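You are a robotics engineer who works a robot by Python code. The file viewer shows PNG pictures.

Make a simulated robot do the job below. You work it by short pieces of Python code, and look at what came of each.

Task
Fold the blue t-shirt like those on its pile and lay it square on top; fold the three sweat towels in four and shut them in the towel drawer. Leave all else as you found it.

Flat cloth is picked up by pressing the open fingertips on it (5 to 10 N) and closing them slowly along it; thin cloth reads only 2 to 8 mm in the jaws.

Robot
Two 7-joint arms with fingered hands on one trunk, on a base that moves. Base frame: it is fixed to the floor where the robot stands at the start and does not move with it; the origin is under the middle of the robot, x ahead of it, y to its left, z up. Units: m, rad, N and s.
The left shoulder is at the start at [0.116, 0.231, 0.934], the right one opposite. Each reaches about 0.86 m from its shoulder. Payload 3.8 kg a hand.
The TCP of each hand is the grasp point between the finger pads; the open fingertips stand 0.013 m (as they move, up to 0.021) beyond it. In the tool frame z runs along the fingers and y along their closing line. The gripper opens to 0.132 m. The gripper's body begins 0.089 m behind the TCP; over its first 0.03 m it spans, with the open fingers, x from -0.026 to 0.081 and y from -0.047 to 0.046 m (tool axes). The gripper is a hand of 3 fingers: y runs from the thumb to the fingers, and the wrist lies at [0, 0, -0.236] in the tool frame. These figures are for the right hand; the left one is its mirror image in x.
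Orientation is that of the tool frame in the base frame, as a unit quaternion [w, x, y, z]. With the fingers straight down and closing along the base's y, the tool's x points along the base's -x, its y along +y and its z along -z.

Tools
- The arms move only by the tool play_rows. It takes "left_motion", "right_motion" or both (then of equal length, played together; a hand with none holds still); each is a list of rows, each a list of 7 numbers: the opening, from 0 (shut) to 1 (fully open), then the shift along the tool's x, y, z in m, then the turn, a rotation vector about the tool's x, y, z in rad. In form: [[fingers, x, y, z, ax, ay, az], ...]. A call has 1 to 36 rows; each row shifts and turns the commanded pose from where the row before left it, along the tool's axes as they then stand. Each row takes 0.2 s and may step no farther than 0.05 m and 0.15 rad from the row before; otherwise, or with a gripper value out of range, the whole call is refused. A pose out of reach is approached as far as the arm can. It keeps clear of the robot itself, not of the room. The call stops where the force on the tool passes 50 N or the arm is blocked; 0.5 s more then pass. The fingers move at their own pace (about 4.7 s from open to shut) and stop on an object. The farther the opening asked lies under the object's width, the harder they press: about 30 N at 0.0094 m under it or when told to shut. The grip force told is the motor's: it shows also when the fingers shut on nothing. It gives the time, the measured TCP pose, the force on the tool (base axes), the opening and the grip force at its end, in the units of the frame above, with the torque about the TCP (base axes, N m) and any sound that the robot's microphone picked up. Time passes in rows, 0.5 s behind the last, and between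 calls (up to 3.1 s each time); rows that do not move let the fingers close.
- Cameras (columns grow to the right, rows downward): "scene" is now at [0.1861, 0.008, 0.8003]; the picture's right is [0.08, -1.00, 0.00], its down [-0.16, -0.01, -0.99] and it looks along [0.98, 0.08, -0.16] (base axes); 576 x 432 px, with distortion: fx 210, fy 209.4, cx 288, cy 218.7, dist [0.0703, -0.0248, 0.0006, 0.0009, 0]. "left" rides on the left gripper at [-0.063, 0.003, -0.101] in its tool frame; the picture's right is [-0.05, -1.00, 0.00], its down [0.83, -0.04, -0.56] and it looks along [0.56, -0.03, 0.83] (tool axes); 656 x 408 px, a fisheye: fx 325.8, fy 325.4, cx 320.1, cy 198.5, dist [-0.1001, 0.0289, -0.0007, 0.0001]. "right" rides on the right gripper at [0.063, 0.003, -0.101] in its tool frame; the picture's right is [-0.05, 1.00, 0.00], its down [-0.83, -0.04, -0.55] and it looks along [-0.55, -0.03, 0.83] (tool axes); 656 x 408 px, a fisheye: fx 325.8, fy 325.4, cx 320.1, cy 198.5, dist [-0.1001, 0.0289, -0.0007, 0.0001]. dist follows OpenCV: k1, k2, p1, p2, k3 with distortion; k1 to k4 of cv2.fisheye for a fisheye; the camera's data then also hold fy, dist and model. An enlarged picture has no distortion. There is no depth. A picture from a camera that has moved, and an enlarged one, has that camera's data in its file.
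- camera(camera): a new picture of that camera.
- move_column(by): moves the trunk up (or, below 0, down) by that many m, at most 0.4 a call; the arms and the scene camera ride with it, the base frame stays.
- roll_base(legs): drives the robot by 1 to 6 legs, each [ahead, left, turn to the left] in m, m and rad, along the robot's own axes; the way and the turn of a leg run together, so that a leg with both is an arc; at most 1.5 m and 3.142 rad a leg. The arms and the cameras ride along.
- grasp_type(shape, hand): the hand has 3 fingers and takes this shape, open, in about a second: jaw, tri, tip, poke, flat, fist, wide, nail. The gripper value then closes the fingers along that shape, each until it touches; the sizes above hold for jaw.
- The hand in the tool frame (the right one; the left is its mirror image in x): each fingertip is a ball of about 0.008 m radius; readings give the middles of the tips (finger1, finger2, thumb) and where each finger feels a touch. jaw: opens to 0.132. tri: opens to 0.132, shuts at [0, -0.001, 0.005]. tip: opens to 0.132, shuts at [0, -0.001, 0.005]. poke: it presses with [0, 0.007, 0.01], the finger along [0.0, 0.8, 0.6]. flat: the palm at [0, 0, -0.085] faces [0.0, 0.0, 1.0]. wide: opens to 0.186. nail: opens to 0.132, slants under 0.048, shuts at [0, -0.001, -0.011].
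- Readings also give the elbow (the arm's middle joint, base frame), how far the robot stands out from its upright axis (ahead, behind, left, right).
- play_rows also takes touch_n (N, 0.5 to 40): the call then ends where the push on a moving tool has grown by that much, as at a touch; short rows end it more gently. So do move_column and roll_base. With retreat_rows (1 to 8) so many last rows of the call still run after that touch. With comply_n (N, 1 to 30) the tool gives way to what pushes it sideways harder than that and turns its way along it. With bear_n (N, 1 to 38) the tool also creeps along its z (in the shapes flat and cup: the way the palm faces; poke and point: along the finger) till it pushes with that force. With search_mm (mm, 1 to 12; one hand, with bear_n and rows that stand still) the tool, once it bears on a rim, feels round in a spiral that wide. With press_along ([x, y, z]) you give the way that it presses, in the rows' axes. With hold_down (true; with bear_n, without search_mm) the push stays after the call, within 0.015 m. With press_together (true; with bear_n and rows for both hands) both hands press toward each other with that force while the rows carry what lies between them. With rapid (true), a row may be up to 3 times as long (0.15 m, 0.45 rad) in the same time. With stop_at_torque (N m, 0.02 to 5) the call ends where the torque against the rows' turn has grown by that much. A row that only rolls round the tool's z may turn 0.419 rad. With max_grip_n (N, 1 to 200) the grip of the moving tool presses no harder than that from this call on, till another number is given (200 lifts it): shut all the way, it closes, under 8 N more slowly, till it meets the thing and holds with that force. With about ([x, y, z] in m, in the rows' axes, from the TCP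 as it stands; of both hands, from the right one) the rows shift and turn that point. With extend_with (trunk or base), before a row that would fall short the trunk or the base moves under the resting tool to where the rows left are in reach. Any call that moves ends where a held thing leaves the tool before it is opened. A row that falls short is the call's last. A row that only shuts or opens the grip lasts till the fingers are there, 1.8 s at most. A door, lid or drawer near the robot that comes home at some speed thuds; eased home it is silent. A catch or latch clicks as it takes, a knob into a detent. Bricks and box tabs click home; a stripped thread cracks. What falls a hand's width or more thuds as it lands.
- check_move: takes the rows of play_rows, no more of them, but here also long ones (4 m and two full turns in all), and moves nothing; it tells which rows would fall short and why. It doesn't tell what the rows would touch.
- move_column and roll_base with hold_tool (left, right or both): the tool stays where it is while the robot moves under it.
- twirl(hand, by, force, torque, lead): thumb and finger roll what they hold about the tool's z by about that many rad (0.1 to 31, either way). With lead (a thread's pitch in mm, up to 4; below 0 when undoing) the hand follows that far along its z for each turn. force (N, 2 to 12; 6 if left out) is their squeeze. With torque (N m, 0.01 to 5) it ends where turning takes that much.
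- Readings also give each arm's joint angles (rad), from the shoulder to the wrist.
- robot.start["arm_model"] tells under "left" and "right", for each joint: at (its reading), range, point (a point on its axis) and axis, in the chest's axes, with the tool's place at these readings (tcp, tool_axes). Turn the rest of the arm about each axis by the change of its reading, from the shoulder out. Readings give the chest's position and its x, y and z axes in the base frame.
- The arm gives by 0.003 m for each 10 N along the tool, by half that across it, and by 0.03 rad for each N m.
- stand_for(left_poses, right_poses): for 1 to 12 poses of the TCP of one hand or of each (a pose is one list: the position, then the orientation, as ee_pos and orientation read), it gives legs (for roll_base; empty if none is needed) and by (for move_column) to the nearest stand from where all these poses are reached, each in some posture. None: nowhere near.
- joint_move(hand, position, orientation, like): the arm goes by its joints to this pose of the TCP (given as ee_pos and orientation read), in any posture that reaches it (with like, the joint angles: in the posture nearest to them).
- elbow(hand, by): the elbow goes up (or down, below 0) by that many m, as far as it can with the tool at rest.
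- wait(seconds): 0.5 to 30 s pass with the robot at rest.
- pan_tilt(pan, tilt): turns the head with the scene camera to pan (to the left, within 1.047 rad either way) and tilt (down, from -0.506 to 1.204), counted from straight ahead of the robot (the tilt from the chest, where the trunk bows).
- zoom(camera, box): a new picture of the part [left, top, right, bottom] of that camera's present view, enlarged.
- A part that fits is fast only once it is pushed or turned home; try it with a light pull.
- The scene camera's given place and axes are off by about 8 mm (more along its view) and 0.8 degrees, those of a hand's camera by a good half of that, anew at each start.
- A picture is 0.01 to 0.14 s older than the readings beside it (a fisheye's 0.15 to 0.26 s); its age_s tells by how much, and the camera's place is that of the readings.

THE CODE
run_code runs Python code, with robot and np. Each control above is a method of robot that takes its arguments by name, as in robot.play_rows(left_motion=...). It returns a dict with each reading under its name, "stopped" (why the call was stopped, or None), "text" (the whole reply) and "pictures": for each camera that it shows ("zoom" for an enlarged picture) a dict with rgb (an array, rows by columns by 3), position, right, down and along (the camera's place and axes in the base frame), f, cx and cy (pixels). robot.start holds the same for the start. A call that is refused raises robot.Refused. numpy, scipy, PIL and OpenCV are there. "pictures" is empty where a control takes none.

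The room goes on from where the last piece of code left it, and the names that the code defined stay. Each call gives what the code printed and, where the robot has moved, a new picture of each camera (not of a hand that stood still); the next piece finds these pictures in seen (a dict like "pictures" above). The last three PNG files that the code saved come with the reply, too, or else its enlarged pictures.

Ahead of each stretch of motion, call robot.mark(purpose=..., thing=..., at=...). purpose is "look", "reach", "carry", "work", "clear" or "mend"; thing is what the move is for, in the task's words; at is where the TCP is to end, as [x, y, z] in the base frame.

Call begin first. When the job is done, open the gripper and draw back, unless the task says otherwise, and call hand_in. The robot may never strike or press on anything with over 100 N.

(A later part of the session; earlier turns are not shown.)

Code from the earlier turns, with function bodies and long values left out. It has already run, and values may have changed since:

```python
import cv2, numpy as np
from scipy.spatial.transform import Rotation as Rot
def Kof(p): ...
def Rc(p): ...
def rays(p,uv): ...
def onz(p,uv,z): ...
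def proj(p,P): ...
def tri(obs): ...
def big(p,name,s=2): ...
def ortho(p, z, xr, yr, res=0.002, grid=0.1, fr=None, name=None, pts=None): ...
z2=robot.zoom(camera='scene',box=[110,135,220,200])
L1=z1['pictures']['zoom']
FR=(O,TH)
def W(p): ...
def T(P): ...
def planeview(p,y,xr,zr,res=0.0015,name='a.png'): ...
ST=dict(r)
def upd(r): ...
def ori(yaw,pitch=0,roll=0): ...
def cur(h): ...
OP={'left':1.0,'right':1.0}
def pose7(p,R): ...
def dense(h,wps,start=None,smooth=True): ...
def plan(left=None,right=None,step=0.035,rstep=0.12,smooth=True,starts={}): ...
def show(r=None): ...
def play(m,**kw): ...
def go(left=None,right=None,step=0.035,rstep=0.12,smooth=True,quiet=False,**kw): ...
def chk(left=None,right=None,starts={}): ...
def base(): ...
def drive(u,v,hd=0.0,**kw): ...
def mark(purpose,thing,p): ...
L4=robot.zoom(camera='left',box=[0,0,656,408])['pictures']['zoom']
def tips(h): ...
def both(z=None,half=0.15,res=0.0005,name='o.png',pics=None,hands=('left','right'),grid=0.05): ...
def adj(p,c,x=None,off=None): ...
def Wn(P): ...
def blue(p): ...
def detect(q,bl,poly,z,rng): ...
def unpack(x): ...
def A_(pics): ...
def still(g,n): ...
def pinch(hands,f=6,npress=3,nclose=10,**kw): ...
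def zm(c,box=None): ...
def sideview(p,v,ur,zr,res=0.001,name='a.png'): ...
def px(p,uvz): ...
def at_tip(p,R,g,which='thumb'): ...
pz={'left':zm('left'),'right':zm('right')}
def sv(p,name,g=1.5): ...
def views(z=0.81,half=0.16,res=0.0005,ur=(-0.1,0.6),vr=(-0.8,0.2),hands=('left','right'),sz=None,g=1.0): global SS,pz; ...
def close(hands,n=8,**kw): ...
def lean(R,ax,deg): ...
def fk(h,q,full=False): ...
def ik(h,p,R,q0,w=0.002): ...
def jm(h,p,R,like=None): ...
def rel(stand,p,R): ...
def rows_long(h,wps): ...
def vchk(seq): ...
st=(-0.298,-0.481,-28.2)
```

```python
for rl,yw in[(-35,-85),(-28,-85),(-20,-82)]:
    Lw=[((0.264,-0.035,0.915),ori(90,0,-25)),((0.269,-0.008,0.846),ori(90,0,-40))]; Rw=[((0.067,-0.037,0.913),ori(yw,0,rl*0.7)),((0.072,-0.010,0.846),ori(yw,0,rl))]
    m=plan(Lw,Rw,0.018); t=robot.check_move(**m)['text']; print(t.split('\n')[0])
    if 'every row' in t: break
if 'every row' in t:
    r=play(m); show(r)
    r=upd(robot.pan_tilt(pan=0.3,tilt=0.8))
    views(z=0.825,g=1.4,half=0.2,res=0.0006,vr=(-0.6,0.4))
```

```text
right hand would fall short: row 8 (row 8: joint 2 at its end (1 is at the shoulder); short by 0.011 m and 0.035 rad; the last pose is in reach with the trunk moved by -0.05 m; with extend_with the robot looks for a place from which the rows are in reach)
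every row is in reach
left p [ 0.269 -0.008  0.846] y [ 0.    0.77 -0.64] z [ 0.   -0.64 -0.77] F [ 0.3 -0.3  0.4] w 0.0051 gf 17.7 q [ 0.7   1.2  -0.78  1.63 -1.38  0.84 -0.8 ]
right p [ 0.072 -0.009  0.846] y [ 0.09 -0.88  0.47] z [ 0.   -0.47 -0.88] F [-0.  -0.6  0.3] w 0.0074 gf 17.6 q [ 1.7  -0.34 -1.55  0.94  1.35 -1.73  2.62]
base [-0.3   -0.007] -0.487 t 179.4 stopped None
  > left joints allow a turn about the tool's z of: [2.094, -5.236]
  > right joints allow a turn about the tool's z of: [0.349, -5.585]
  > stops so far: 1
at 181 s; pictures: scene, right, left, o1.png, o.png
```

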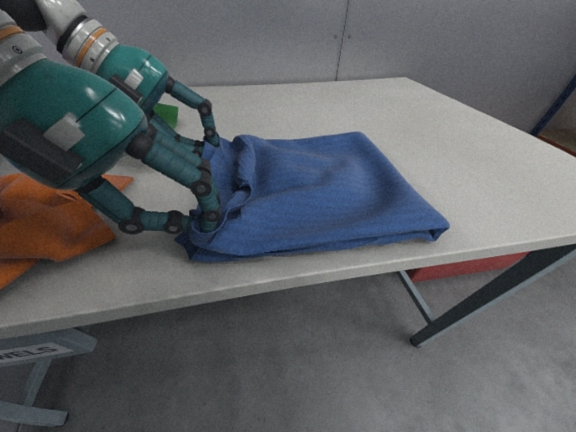

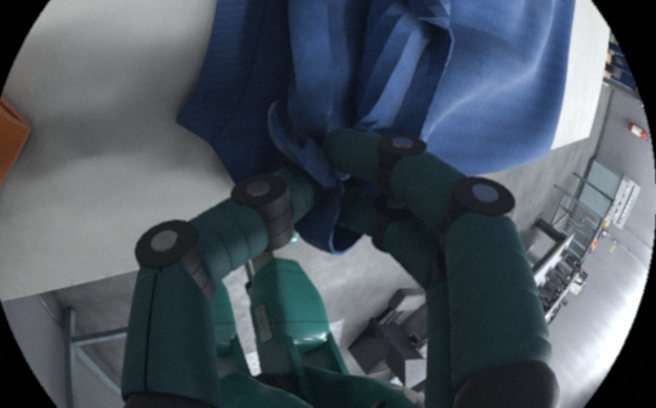

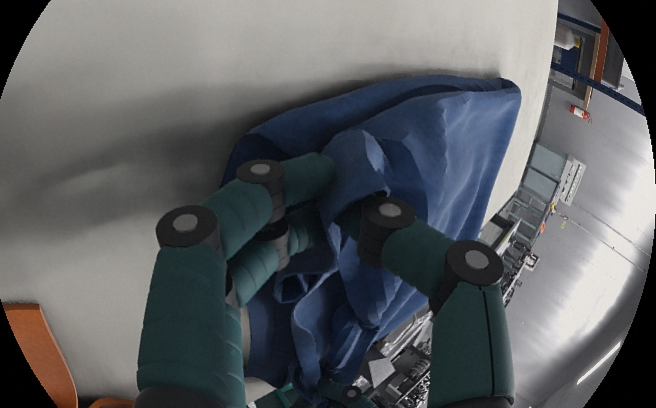

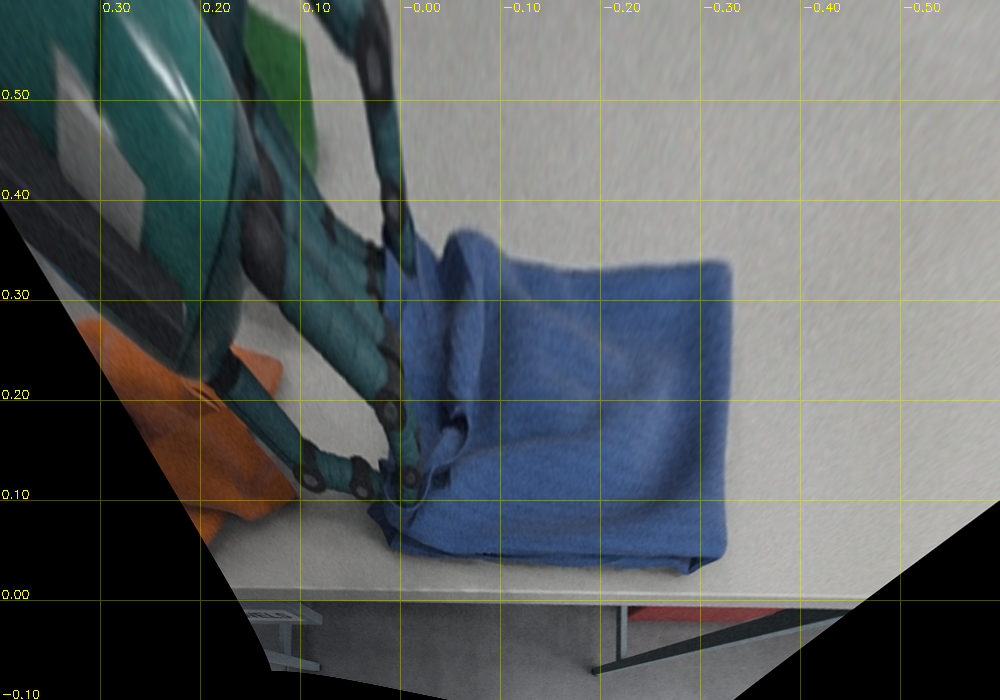

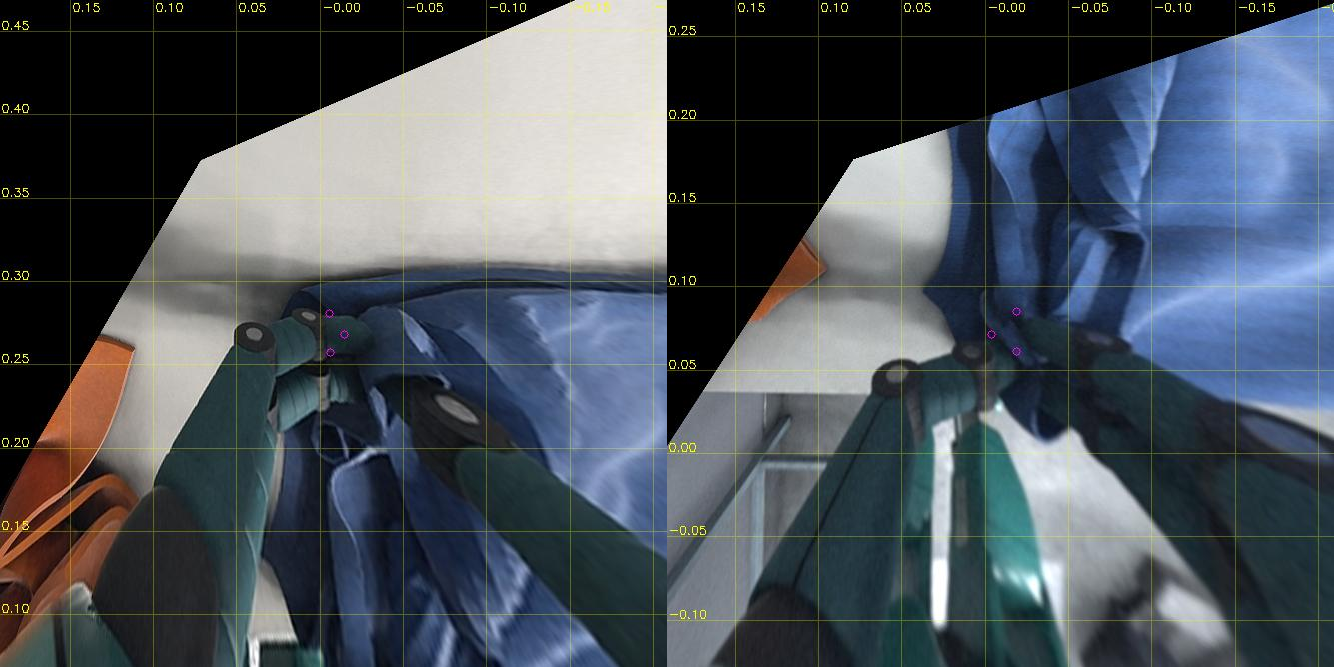

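```python
mark('clear','blue t-shirt',(0.269,0.06,0.89))
r=go([((0.269,0.004,0.846),ori(90,0,-36),0.2)],[((0.072,0.002,0.846),ori(-85,0,-25),0.2)],step=0.003,quiet=True)
r=go([((0.269,0.035,0.84),ori(90,0,-22),0.25),((0.269,0.062,0.843),ori(90,0,-12)),((0.26,0.06,0.90),ori(90,0,0))],[((0.072,0.033,0.838),ori(-85,0,-15),0.25),((0.072,0.058,0.843),ori(-85,0,-8)),((0.08,0.05,0.90),ori(-80,0,0))],step=0.014)
views(z=0.825,g=1.4,half=0.2,res=0.0006,vr=(-0.6,0.4))
sv(zm('scene',[150,110,330,280]),'a.png',1.6)
```

```text
left p [0.26  0.06  0.901] y [0.   1.   0.01] z [-0.    0.01 -1.  ] F [ 0.1 -0.4  0.2] w 0.0339 gf 0.1 q [ 1.12  1.22 -1.01  1.72 -1.67  1.51 -0.36]
right p [0.08 0.05 0.9 ] y [ 0.18 -0.98 -0.  ] z [ 0.  0. -1.] F [ 0.2 -0.2  0.1] w 0.0331 gf 0.1 q [ 1.68 -0.13 -1.31  1.2   1.44 -1.52  2.56]
base [-0.3   -0.007] -0.487 t 184.6 stopped None
  > left joints allow a turn about the tool's z of: [2.618, -3.316]
  > right joints allow a turn about the tool's z of: [0.349, -5.411]
  > stops so far: 1
at 185 s; pictures: scene, right, left, o1.png, o.png, a.png
```

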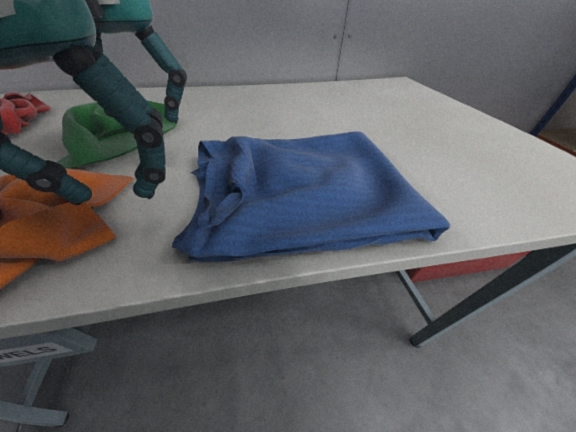

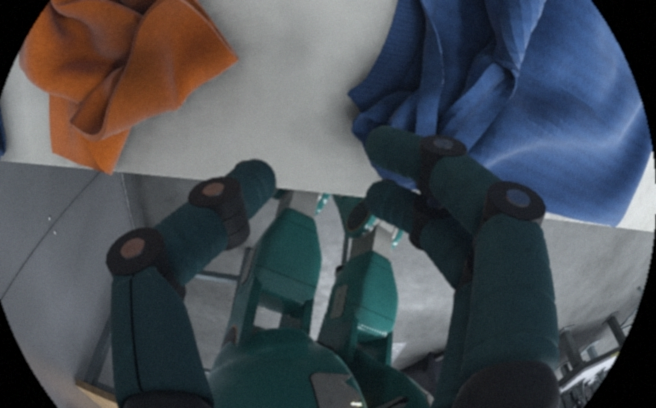

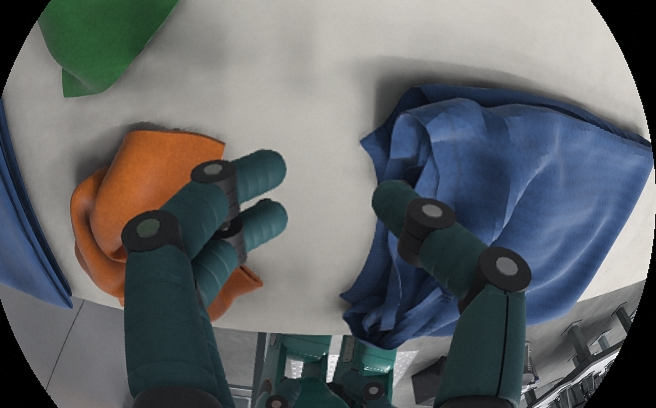

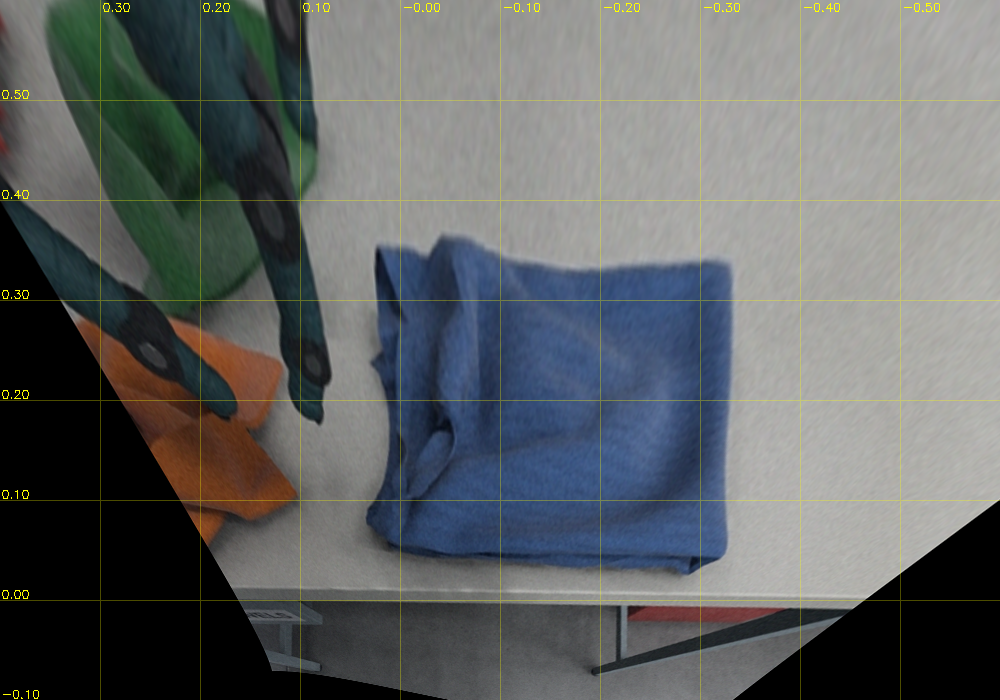

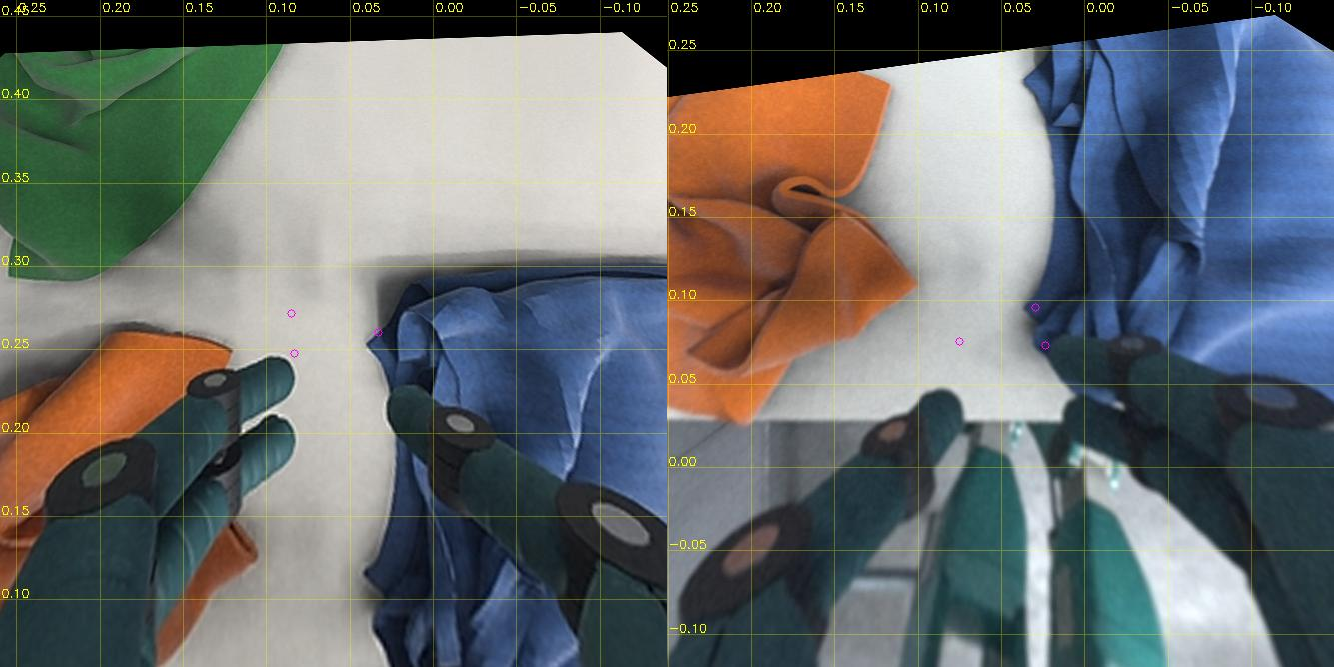

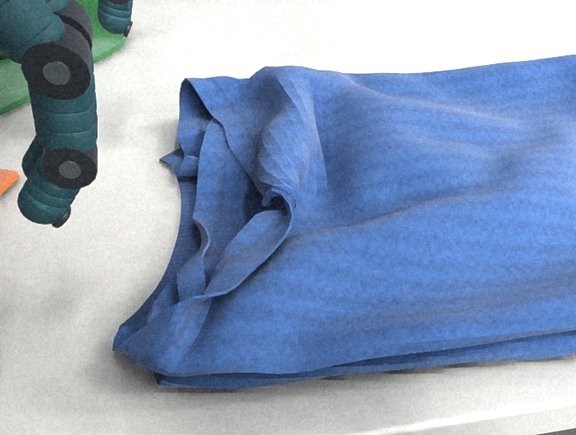

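```python
sa=zm('scene',[150,110,330,280]); la=zm('left',[330,70,560,340]); ra=zm('right',[380,0,560,150])
sv(la,'a.png',1.8); sv(ra,'b.png',1.8)
X,e=tri([(sa,(293,207)),(pz['right'],px(pz['right'],(0.133,-0.07,0.825)))]); print(T(X),e)
for uv in[(293,207),(265,195),(255,150),(280,70),(187,80),(205,297)]:
    print(uv,[np.round(T(onz(sa,[uv],z))[0],3) for z in(0.825,0.84,0.855)])
```

```text
[ 0.1329 -0.0596  0.837 ] [array([ 1.7, -2.1]), array([-1.8,  0.4])]
(293, 207) [array([ 0.147, -0.058,  0.825]), array([ 0.128, -0.059,  0.84 ]), array([ 0.108, -0.06 ,  0.855])]
(265, 195) [array([ 0.161, -0.042,  0.825]), array([ 0.14 , -0.045,  0.84 ]), array([ 0.12 , -0.047,  0.855])]
(255, 150) [array([ 0.209, -0.037,  0.825]), array([ 0.185, -0.04 ,  0.84 ]), array([ 0.161, -0.042,  0.855])]
(280, 70) [array([ 0.317, -0.056,  0.825]), array([ 0.285, -0.058,  0.84 ]), array([ 0.253, -0.059,  0.855])]
(187, 80) [array([0.313, 0.013, 0.825]), array([0.281, 0.006, 0.84 ]), array([ 0.25 , -0.   ,  0.855])]
(205, 297) [array([ 0.086, -0.013,  0.825]), array([ 0.072, -0.018,  0.84 ]), array([ 0.057, -0.022,  0.855])]
at 185 s; pictures: a.png, b.png
```

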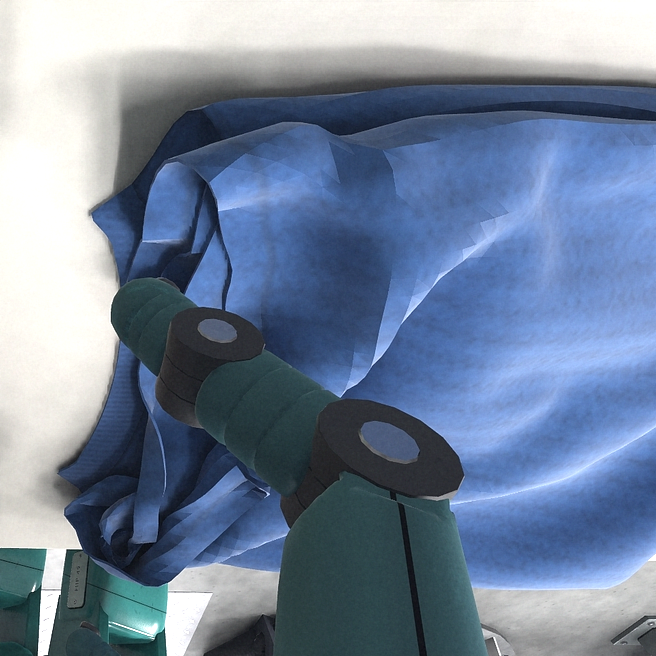

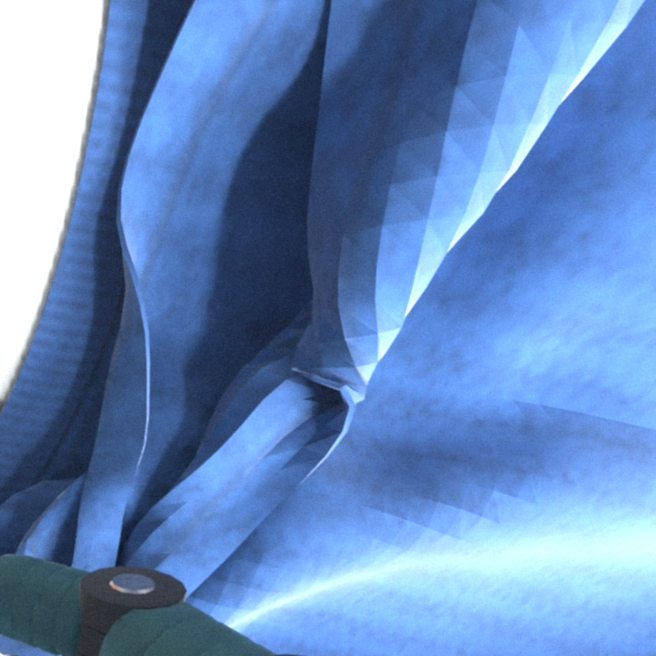

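```python
mark('mend','blue t-shirt',(0.165,0.02,0.84))
r=go([((0.19,-0.02,0.90),ori(90),0.27),((0.168,-0.044,0.885),),((0.168,-0.044,0.841),)],[((0.04,0.0,0.93),ori(-80)),((0.0,-0.12,0.94),),((0.0,-0.16,0.94),)],step=0.02,quiet=True)
close(['left'],max_grip_n=8)
if ST['left_grip_width']>0.002:
    r=go([((0.168,-0.02,0.85),),((0.168,0.022,0.838),ori(90,0,-12))],None,step=0.012)
sv(zm('scene',[150,110,330,280]),'a.png',1.6)
```

```text
left p [ 0.168 -0.045  0.842] y [ 0.  1. -0.] z [-0. -0. -1.] F [0.  0.  0.4] w 0.0066 gf 8.2 q [ 1.12  0.94 -1.11  1.83 -1.84  1.5   0.  ]
right p [-0.001 -0.16   0.94 ] y [ 0.17 -0.99  0.  ] z [-0.   -0.01 -1.  ] F [ 0.3 -0.   0.2] w 0.0331 gf 0.0 q [ 1.52  0.57 -1.24  1.97  1.5  -1.61  2.62]
base [-0.3   -0.007] -0.487 t 191.4 stopped None
  > left_mean force: [-0.01, -0.05, 0.39]
  > right_mean force: [0.16, 0.01, -0.03]
  > left joints allow a turn about the tool's z of: [2.967, -3.142]
  > stops so far: 1
left p [0.168 0.022 0.838] y [ 0.    0.98 -0.21] z [ 0.   -0.21 -0.98] F [ 0.1 -0.5  0.2] w 0.0059 gf 7.8 q [ 0.89  1.24 -1.    2.04 -1.82  1.21 -0.12]
right p [-0.001 -0.16   0.94 ] y [ 0.17 -0.99  0.  ] z [-0.   -0.01 -1.  ] F [ 0.3 -0.2 -0.2] w 0.0331 gf 0.1 q [ 1.52  0.57 -1.24  1.97  1.5  -1.61  2.62]
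base [-0.3   -0.007] -0.488 t 193.1 stopped None
  > left joints allow a turn about the tool's z of: [2.793, -3.142]
  > stops so far: 1
at 193 s; pictures: scene, right, left, a.png
```

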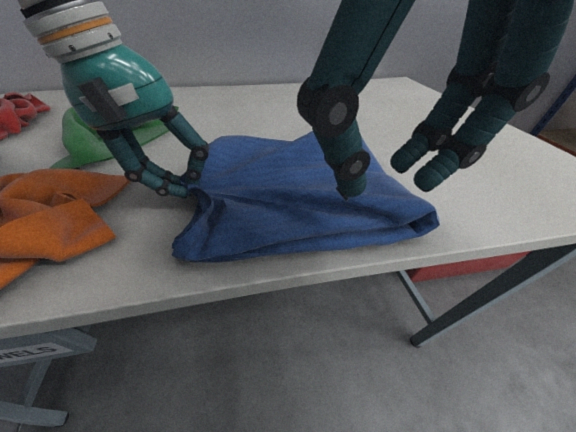

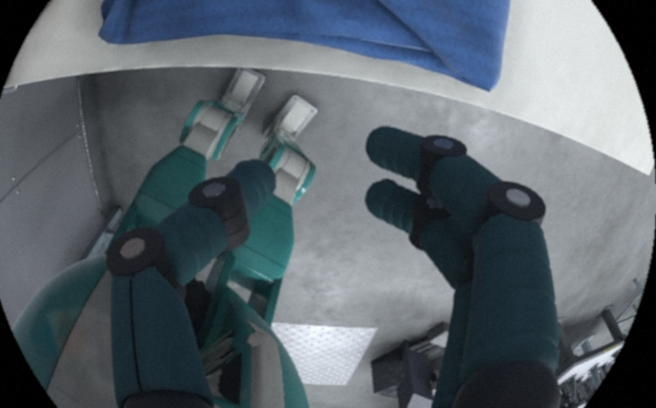

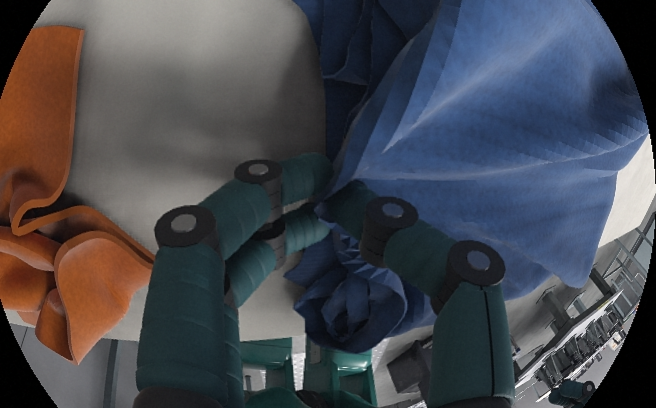

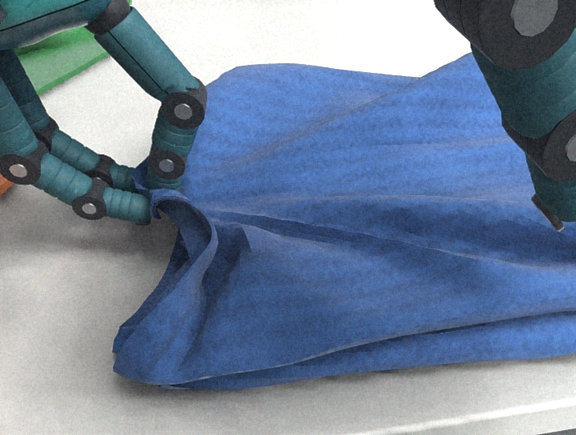

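```python
mark('clear','blue t-shirt',(0.22,-0.1,0.93))
r=go([((0.168,0.028,0.838),None,0.22)],None,step=0.0015,quiet=True)
r=go([((0.17,0.04,0.885),ori(90),0.3),((0.22,-0.06,0.94),)],[((0.0,-0.2,0.94),),((0.0,-0.30,0.94),)],step=0.025)
views(z=0.825,g=1.4,half=0.25,res=0.0007,vr=(-0.6,0.4),hands=('left',))
sv(zm('scene',[150,70,470,310]),'a.png',1.6)
```

```text
left p [ 0.22 -0.06  0.94] y [-0.01  1.   -0.  ] z [-0. -0. -1.] F [-0.2 -0.2  0.1] w 0.0398 gf 0.1 q [ 1.31  0.96 -1.04  1.67 -1.67  1.63 -0.12]
right p [ 0.    -0.301  0.94 ] y [ 0.17 -0.99  0.  ] z [-0.01 -0.   -1.  ] F [-0.2  0.6  0. ] w 0.0331 gf 0.1 q [ 1.43  0.92 -1.2   1.96  1.52 -1.57  2.25]
base [-0.3   -0.007] -0.487 t 196.2 stopped None
  > left joints allow a turn about the tool's z of: [2.793, -3.142]
  > right joints allow a turn about the tool's z of: [0.698, -5.236]
  > stops so far: 1
at 196 s; pictures: scene, right, left, o1.png, o.png, a.png
```

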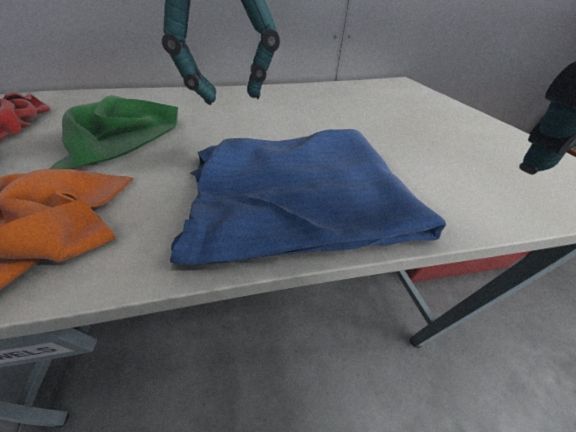

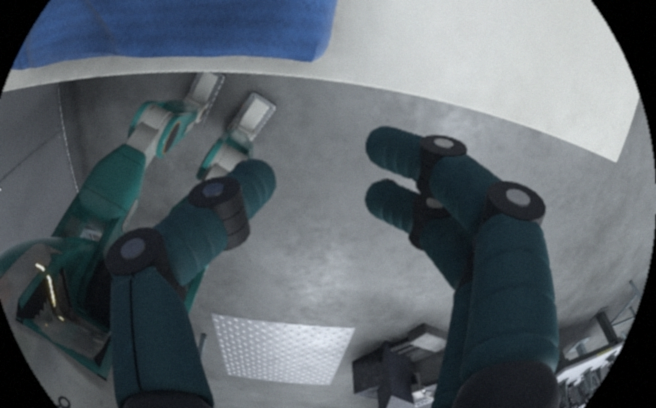

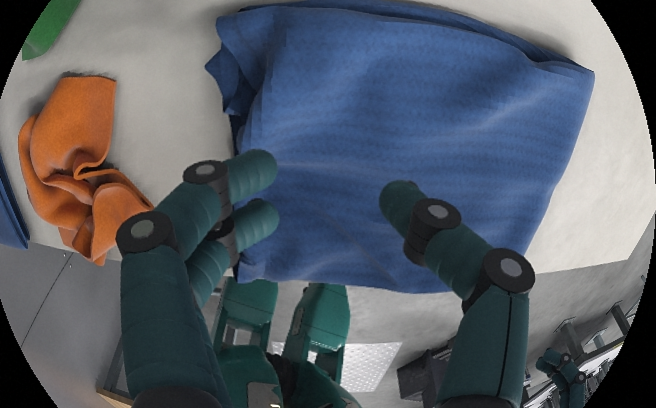

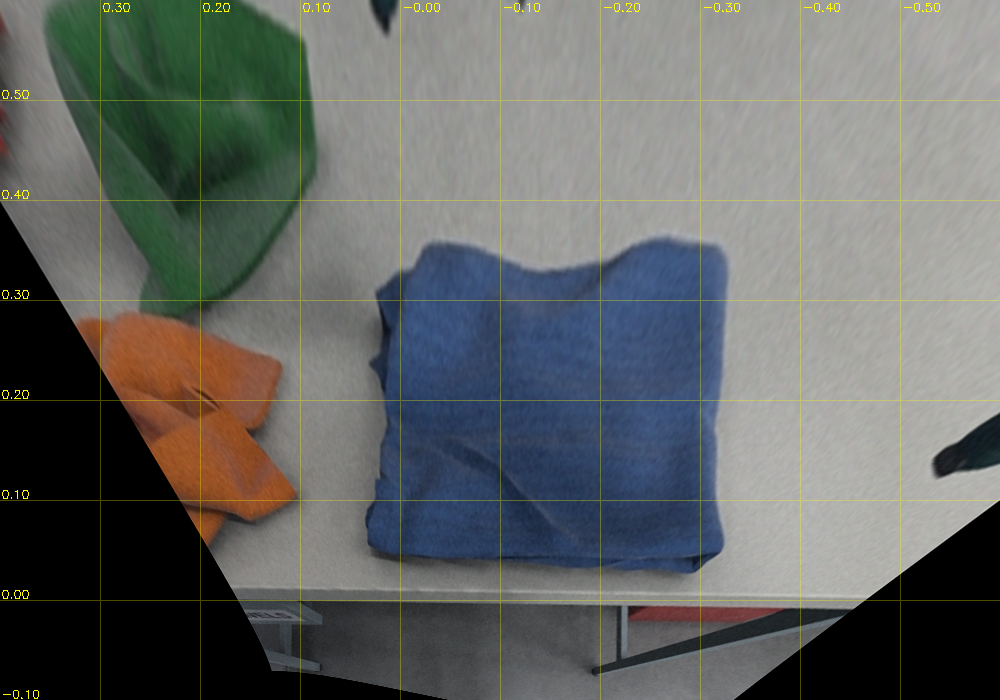

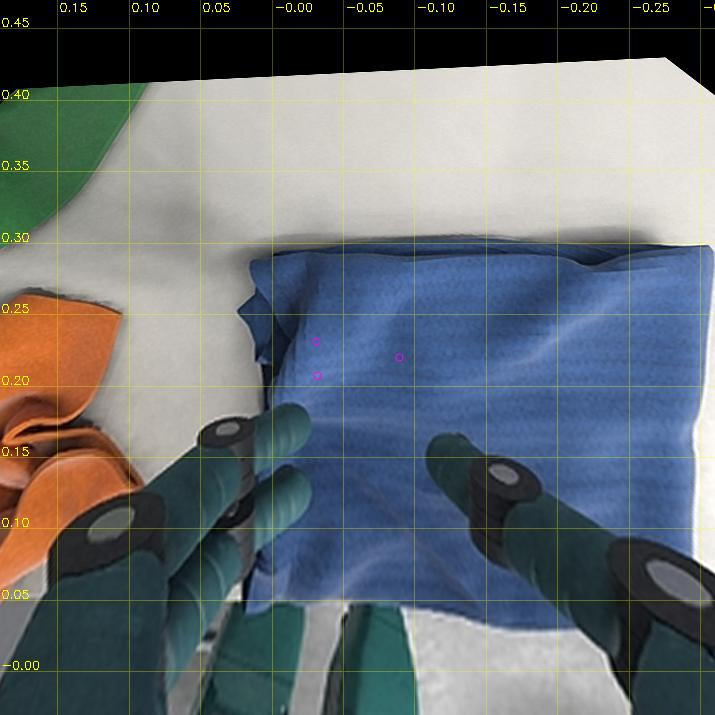

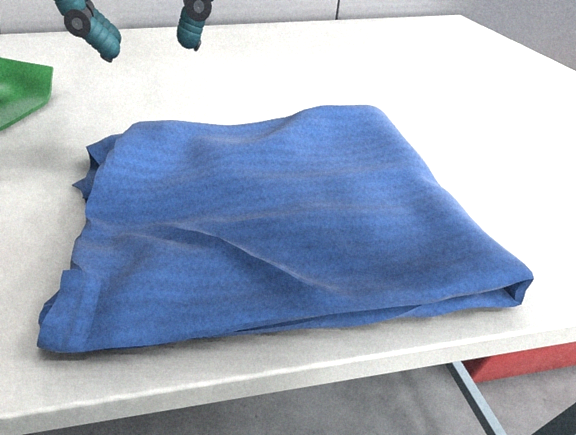

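```python
L4c=adj(L4,'left'); Z2c=adj(z2['pictures']['zoom'],'scene'); L1c=adj(L1,'left')
def px2(p_old,uvz): return proj(p_old,W(uvz))[0]
# print's orange number and top corners
print('number',tri([(L4c,px2(L4,(0.168,0.493,0.848))),(Z2c,(200,197))])[0]); 
X,e=tri([(L4c,px2(L4,(0.168,0.493,0.848))),(Z2c,(200,197))]);print(T(X),e)
X,e=tri([(L1c,(377,65)),(Z2c,(200,308))]);print(T(X),e)
ortho(L4c,0.84,(-0.05,0.45),(0.25,0.75),res=0.0007,grid=0.05,fr=FR,name='o1.png');
ortho(Z2c,0.84,(-0.05,0.45),(0.25,0.75),res=0.0007,grid=0.05,fr=FR,name='o2.png');
ortho(zm('left'),0.84,(-0.05,0.45),(0.25,0.75),res=0.0007,grid=0.05,fr=FR,name='o3.png');
```

```text
number [0.9099 0.4436 0.8294]
[0.1844 0.5146 0.8294] [array([ 1.2, -0.4]), array([-3.9, -2. ])]
[0.0392 0.3722 0.8313] [array([ 0.9, -1.3]), array([-2.6,  1.9])]
at 196 s; pictures: o1.png, o2.png, o3.png
```

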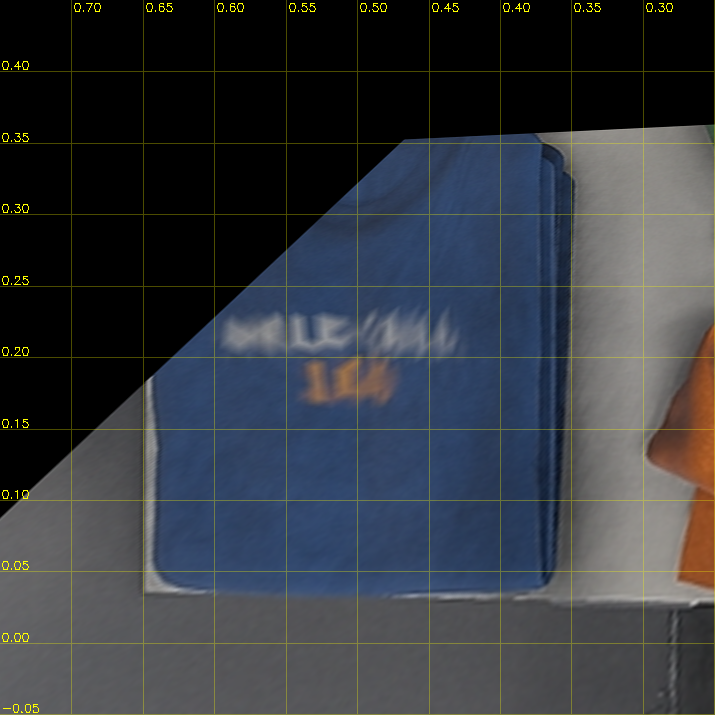

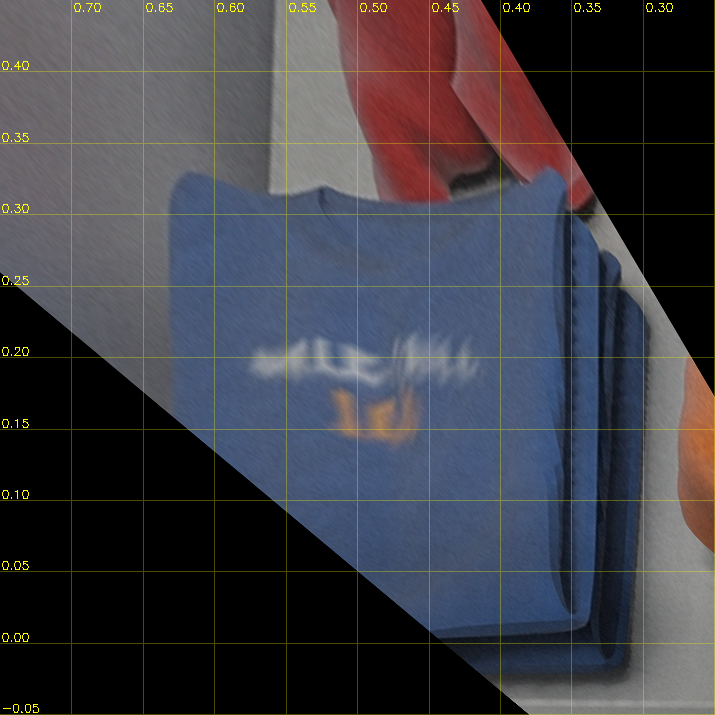

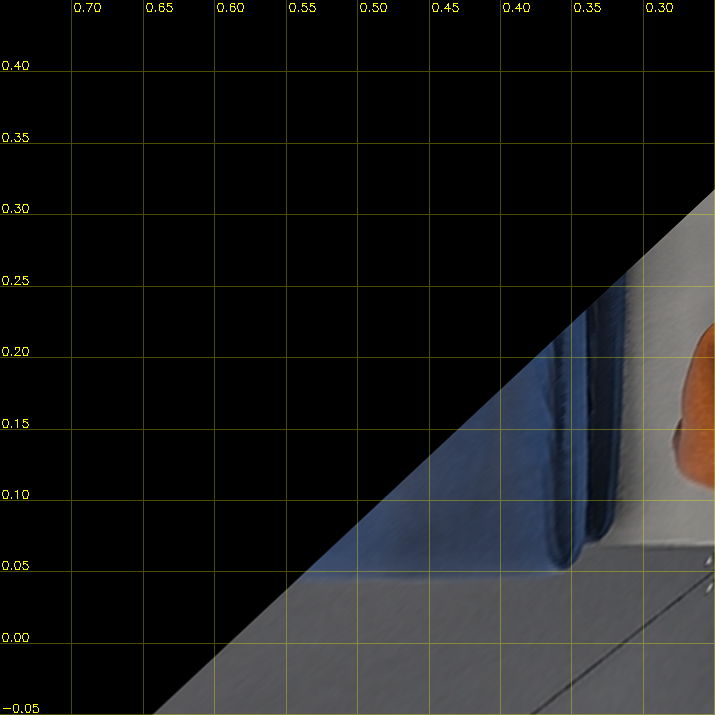

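```python
def unrel(stand,P):
    b,a=base(); d=Rot.from_euler('z',np.radians(stand[2])-a); return d.apply(np.array(P)-[b[0],b[1],0])+[stand[0],stand[1],0]
def sim(h,seq,q):
    out=[]
    for st,p,R in seq:
        pp,RR=rel(st,p,R); q,e,er=ik(h,pp,RR,np.array(q)); el=unrel(st,fk(h,q,True)[2][3]); out.append(q)
        print(h,np.round(q,2),'err %.3f %.2f'%(e,er),'elbow',np.round(el,2))
    return out
s1=(-0.30,-0.16,-28)
for s2 in[(-0.34,0.15,25),(-0.33,0.12,30)]:
    L=[(s1,(0.265,-0.30,0.82),ori(90,0,12)),(s1,(0.265,-0.2,1.02),ori(90,0,-20)),(s1,(0.265,-0.24,1.2),ori(90,0,-50)),(s2,(0.36,0.615,1.2),ori(180,60)),(s2,(0.30,0.615,1.08),ori(180,55)),(s2,(0.18,0.615,0.95),ori(180,48)),(s2,(0.075,0.615,0.865),ori(180,40))]
    R=[(s1,(0.06,-0.30,0.82),ori(-90,0,12)),(s1,(0.06,-0.2,1.02),ori(-90,0,-20)),(s1,(0.06,-0.24,1.2),ori(-90,0,-50)),(s2,(0.36,0.41,1.2),ori(0,60)),(s2,(0.30,0.41,1.08),ori(0,55)),(s2,(0.18,0.41,0.95),ori(0,48)),(s2,(0.075,0.41,0.865),ori(0,40))]
    sim('left',L,ST['left_joint angles']); sim('right',R,ST['right_joint angles'])
    print(vchk([(a[0],a[1:],b[1:]) for a,b in zip(L,R)]))
```

```text
left [ 1.4   0.39 -1.25  0.79 -1.83  1.57 -0.41] err 0.000 0.00 elbow [ 0.12 -0.09  1.11]
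left [ 1.22  1.15 -0.79  1.67 -1.5   1.47 -0.33] err 0.000 0.00 elbow [0.14 0.14 1.18]
left [ 1.23  1.21 -0.47  1.63 -1.25  1.31 -0.36] err 0.000 0.00 elbow [0.14 0.16 1.2 ]
left [ 1.81  0.42 -0.86  0.2  -1.6   0.79 -0.41] err 0.003 0.01 elbow [-0.12  0.5   1.26]
left [ 1.46  0.73 -0.96  0.99 -1.86  0.77  0.11] err 0.000 0.00 elbow [-0.19  0.61  1.18]
left [ 1.13  0.99 -0.97  1.51 -2.08  0.75  0.4 ] err 0.000 0.00 elbow [-0.29  0.67  1.12]
left [ 0.92  1.15 -1.01  1.76 -2.17  0.75  0.51] err 0.000 0.00 elbow [-0.36  0.69  1.11]
right [ 1.29  0.46 -1.29  1.62  1.36 -1.33  2.46] err 0.000 0.00 elbow [-0.14 -0.57  1.08]
right [ 1.9   0.03 -1.24  1.38  1.56 -1.91  2.8 ] err 0.000 0.00 elbow [-0.06 -0.39  1.24]
right [ 2.61 -0.04 -1.75  1.05  2.05 -2.01  2.39] err 0.000 0.00 elbow [-0.14 -0.28  1.4 ]
right [ 2.2   0.26 -2.13  0.71  1.51 -1.1   1.44] err 0.000 0.00 elbow [0.   0.15 1.33]
right [ 2.18  0.26 -2.17  1.08  1.43 -1.08  1.82] err 0.000 0.00 elbow [0.01 0.15 1.33]
right [ 2.13  0.14 -2.16  1.36  1.37 -1.12  2.21] err 0.000 0.00 elbow [-0.01  0.18  1.3 ]
right [ 2.06  0.   -2.12  1.43  1.39 -1.14  2.39] err 0.000 0.00 elbow [-0.03  0.21  1.26]
left hand would fall short: row 4 (row 4: the arm is stretched; short by 0.007 m and 0.017 rad; another posture of the arm reaches the last pose; with extend_with the robot looks for a place from which the rows are in reach)
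left [ 1.4   0.39 -1.25  0.79 -1.83  1.57 -0.41] err 0.000 0.00 elbow [ 0.12 -0.09  1.11]
left [ 1.22  1.15 -0.79  1.67 -1.5   1.47 -0.33] err 0.000 0.00 elbow [0.14 0.14 1.18]
left [ 1.23  1.21 -0.47  1.63 -1.25  1.31 -0.36] err 0.000 0.00 elbow [0.14 0.16 1.2 ]
left [ 1.82  0.37 -0.97  0.19 -1.45  0.72 -0.47] err 0.018 0.07 elbow [-0.13  0.47  1.26]
left [ 1.72  0.32 -0.9   0.03 -1.39  0.85 -0.69] err 0.013 0.06 elbow [-0.13  0.47  1.22]
left [ 1.54  0.4  -0.85  0.03 -1.36  1.09 -0.87] err 0.052 0.27 elbow [-0.15  0.51  1.17]
left [ 1.38  0.46 -0.82  0.03 -1.38  1.27 -0.99] err 0.072 0.41 elbow [-0.17  0.53  1.13]
right [ 1.29  0.46 -1.29  1.62  1.36 -1.33  2.46] err 0.000 0.00 elbow [-0.14 -0.57  1.08]
right [ 1.9   0.03 -1.24  1.38  1.56 -1.91  2.8 ] err 0.000 0.00 elbow [-0.06 -0.39  1.24]
right [ 2.61 -0.04 -1.75  1.05  2.05 -2.01  2.39] err 0.000 0.00 elbow [-0.14 -0.28  1.4 ]
right [ 2.19  0.29 -2.15  0.73  1.5  -1.14  1.48] err 0.000 0.00 elbow [0.02 0.14 1.33]
right [ 2.17  0.29 -2.18  1.08  1.44 -1.13  1.84] err 0.000 0.00 elbow [0.02 0.14 1.33]
right [ 2.11  0.15 -2.17  1.32  1.41 -1.16  2.21] err 0.000 0.00 elbow [0.01 0.18 1.29]
right [ 2.03  0.01 -2.12  1.38  1.43 -1.17  2.39] err 0.000 0.00 elbow [-0.02  0.2   1.25]
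left hand would fall short: row 4, 5 (row 4: the arm is stretched; short by 0.04 m and 0.07 rad; another posture of the arm reaches the last pose; with extend_with the robot looks for a place from which the rows are in reach)
at 196 s; pictures: scene
```

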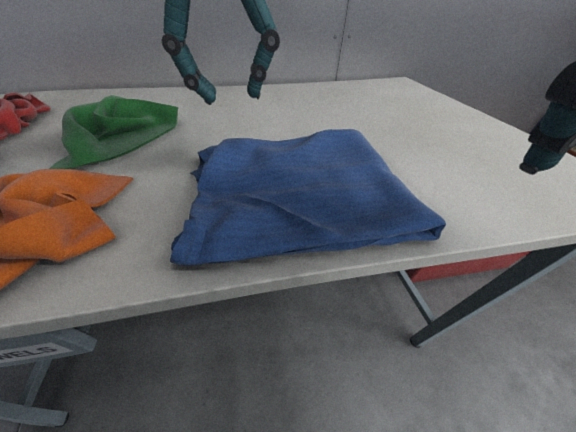

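```python
mark('reach','blue t-shirt',(0.262,-0.30,0.87))
r=drive(-0.295,-0.16,np.radians(-28))
Lw=[((0.262,-0.30,0.875),ori(90,0,12),0.36)]; Rw=[((0.065,-0.30,0.875),ori(-90,0,12),0.36)]
r=go(Lw,Rw,step=0.025)
views(z=0.818,g=1.4,half=0.1,res=0.0003,vr=(-0.6,0.4))
```

```text
left p [ 0.225 -0.215  0.94 ] y [-0.01  1.   -0.01] z [ 0.   -0.01 -1.  ] F [ 0.1 -0.2  0.5] w 0.0398 gf 0.1 q [ 1.31  0.96 -1.04  1.67 -1.67  1.63 -0.12]
right p [ 0.005 -0.455  0.94 ] y [ 0.17 -0.99  0.  ] z [-0.01 -0.01 -1.  ] F [ 0.1 -0.1  0. ] w 0.0331 gf 0.1 q [ 1.43  0.91 -1.2   1.96  1.52 -1.57  2.25]
base [-0.292 -0.159] -0.485 t 198.3 stopped None
  > stops so far: 1
left p [ 0.262 -0.3    0.875] y [-0.    0.98  0.21] z [ 0.    0.21 -0.98] F [-0.3 -0.2  0.1] w 0.0476 gf 0.0 q [ 1.46  0.48 -1.22  0.95 -1.79  1.67 -0.33]
right p [ 0.065 -0.3    0.875] y [-0.   -0.98 -0.21] z [-0.    0.21 -0.98] F [0.  0.  0.3] w 0.0472 gf 0.1 q [ 1.37  0.5  -1.24  1.68  1.45 -1.4   2.5 ]
base [-0.292 -0.16 ] -0.483 t 200.4 stopped None
  > left joints allow a turn about the tool's z of: [2.618, -3.316]
  > right joints allow a turn about the tool's z of: [0.524, -5.411]
  > stops so far: 1
at 200 s; pictures: scene, right, left, o1.png, o.png
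```

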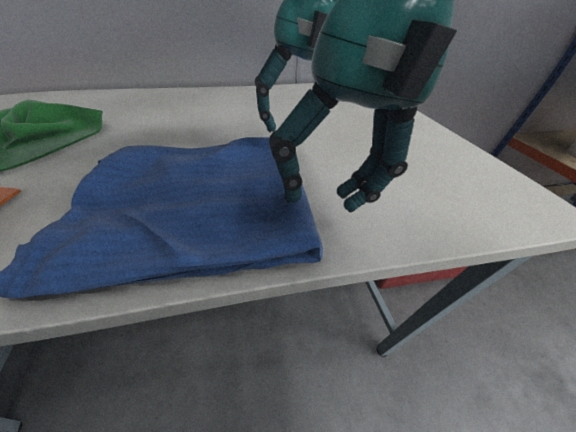

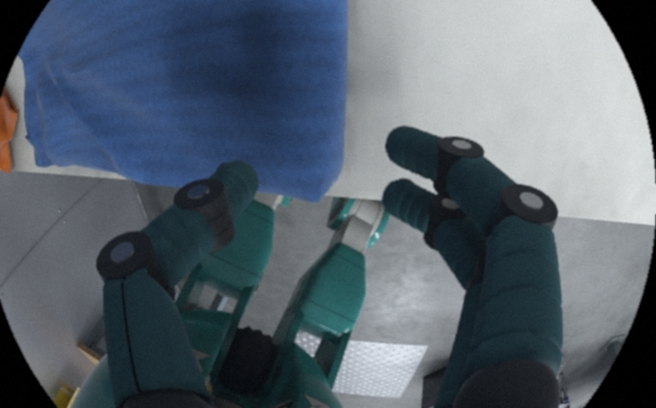

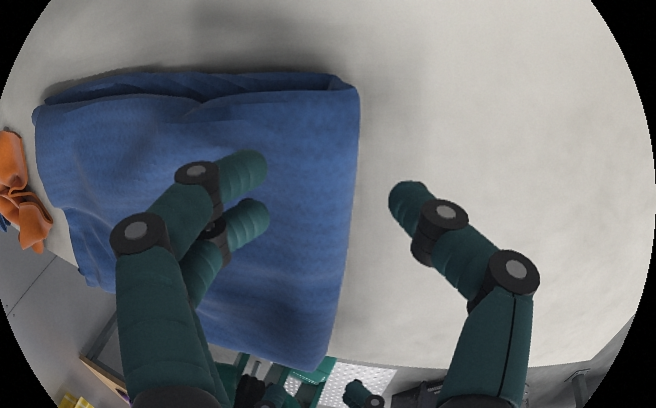

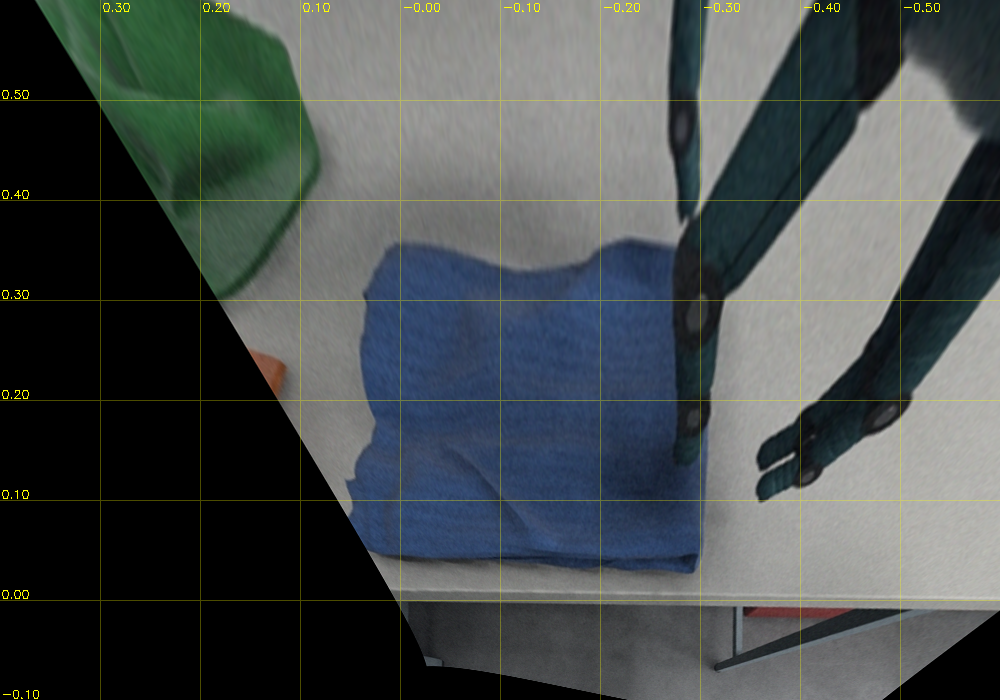

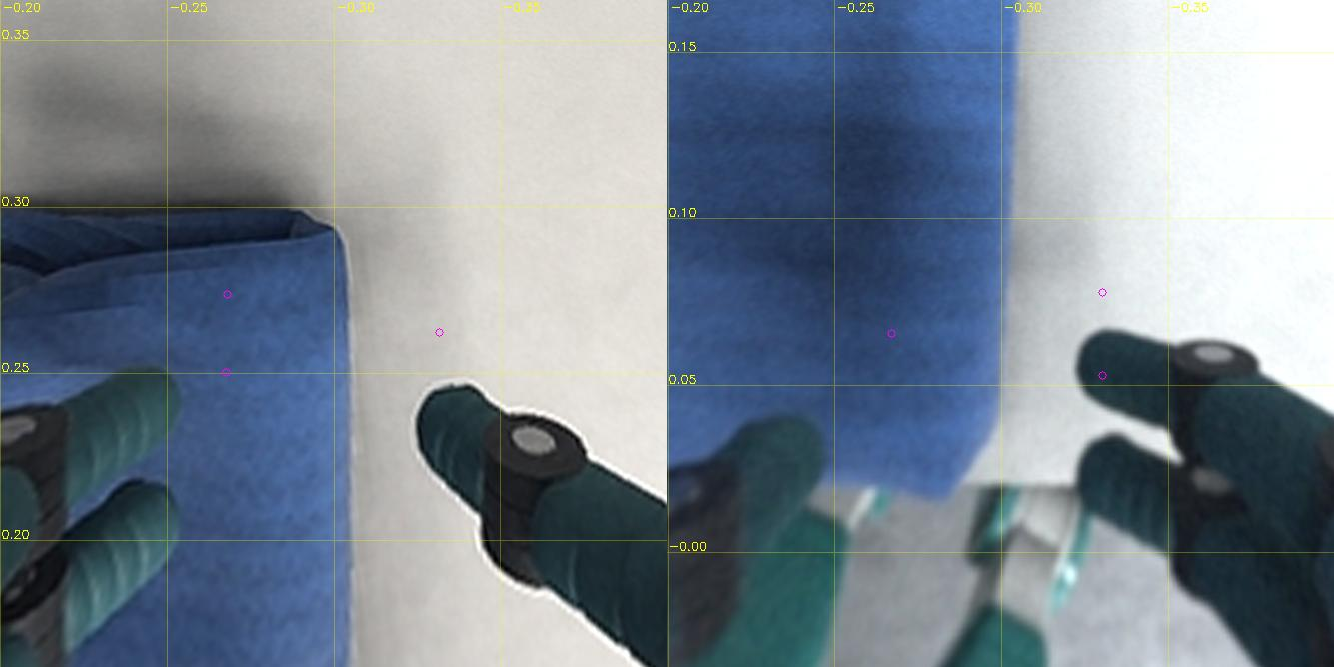

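```python
def scoop(hands,dirs,f=5,npress=5,nclose=10,shift=None,**kw):
    m={}
    for h,d in zip(hands,dirs):
        g=OP[h]; R=cur(h)[1]; s=(shift if shift is not None else 0.0665*g*0.9)
        dd=R.inv().apply(np.array([d[0],d[1],0.])*s/nclose)
        m[h+'_motion']=still(g,npress)+[[float(a),*map(float,dd),0,0,0] for a in np.linspace(g,0,nclose+1)[1:]]+still(0,3)
    r=play(m,bear_n=f,**kw); show(r); return r
r=go([((0.262,-0.287,0.829),)],[((0.066,-0.285,0.826),)],step=0.014,quiet=True)
r=scoop(['left','right'],[(0,1),(0,1)],max_grip_n=22,shift=0.02)
sv(zm('left',[200,40,460,300]),'a.png',1.7); sv(zm('right',[200,40,460,300]),'b.png',1.7); sv(zm('scene',[240,170,380,275]),'c.png',1.7)
```

```text
left p [ 0.262 -0.266  0.822] y [0.   0.98 0.21] z [ 0.    0.21 -0.98] F [-0.8 -1.5  4.9] w 0.014 gf 21.9 q [ 1.35  0.54 -1.26  1.05 -1.82  1.59 -0.31]
right p [ 0.066 -0.263  0.816] y [ 0.   -0.98 -0.21] z [ 0.    0.21 -0.98] F [ 0.3 -1.9  5.2] w 0.0133 gf 22.2 q [ 1.3   0.37 -1.31  1.59  1.34 -1.33  2.52]
base [-0.292 -0.16 ] -0.485 t 205.3 stopped None
  > left_mean force: [-1.15, -1.24, 4.88]
  > right_mean force: [-0.24, -1.62, 4.65]
  > left joints allow a turn about the tool's z of: [2.618, -3.665]
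  > right joints allow a turn about the tool's z of: [0.524, -5.411]
  > stops so far: 1
at 206 s; pictures: scene, right, left, a.png, b.png, c.png
```

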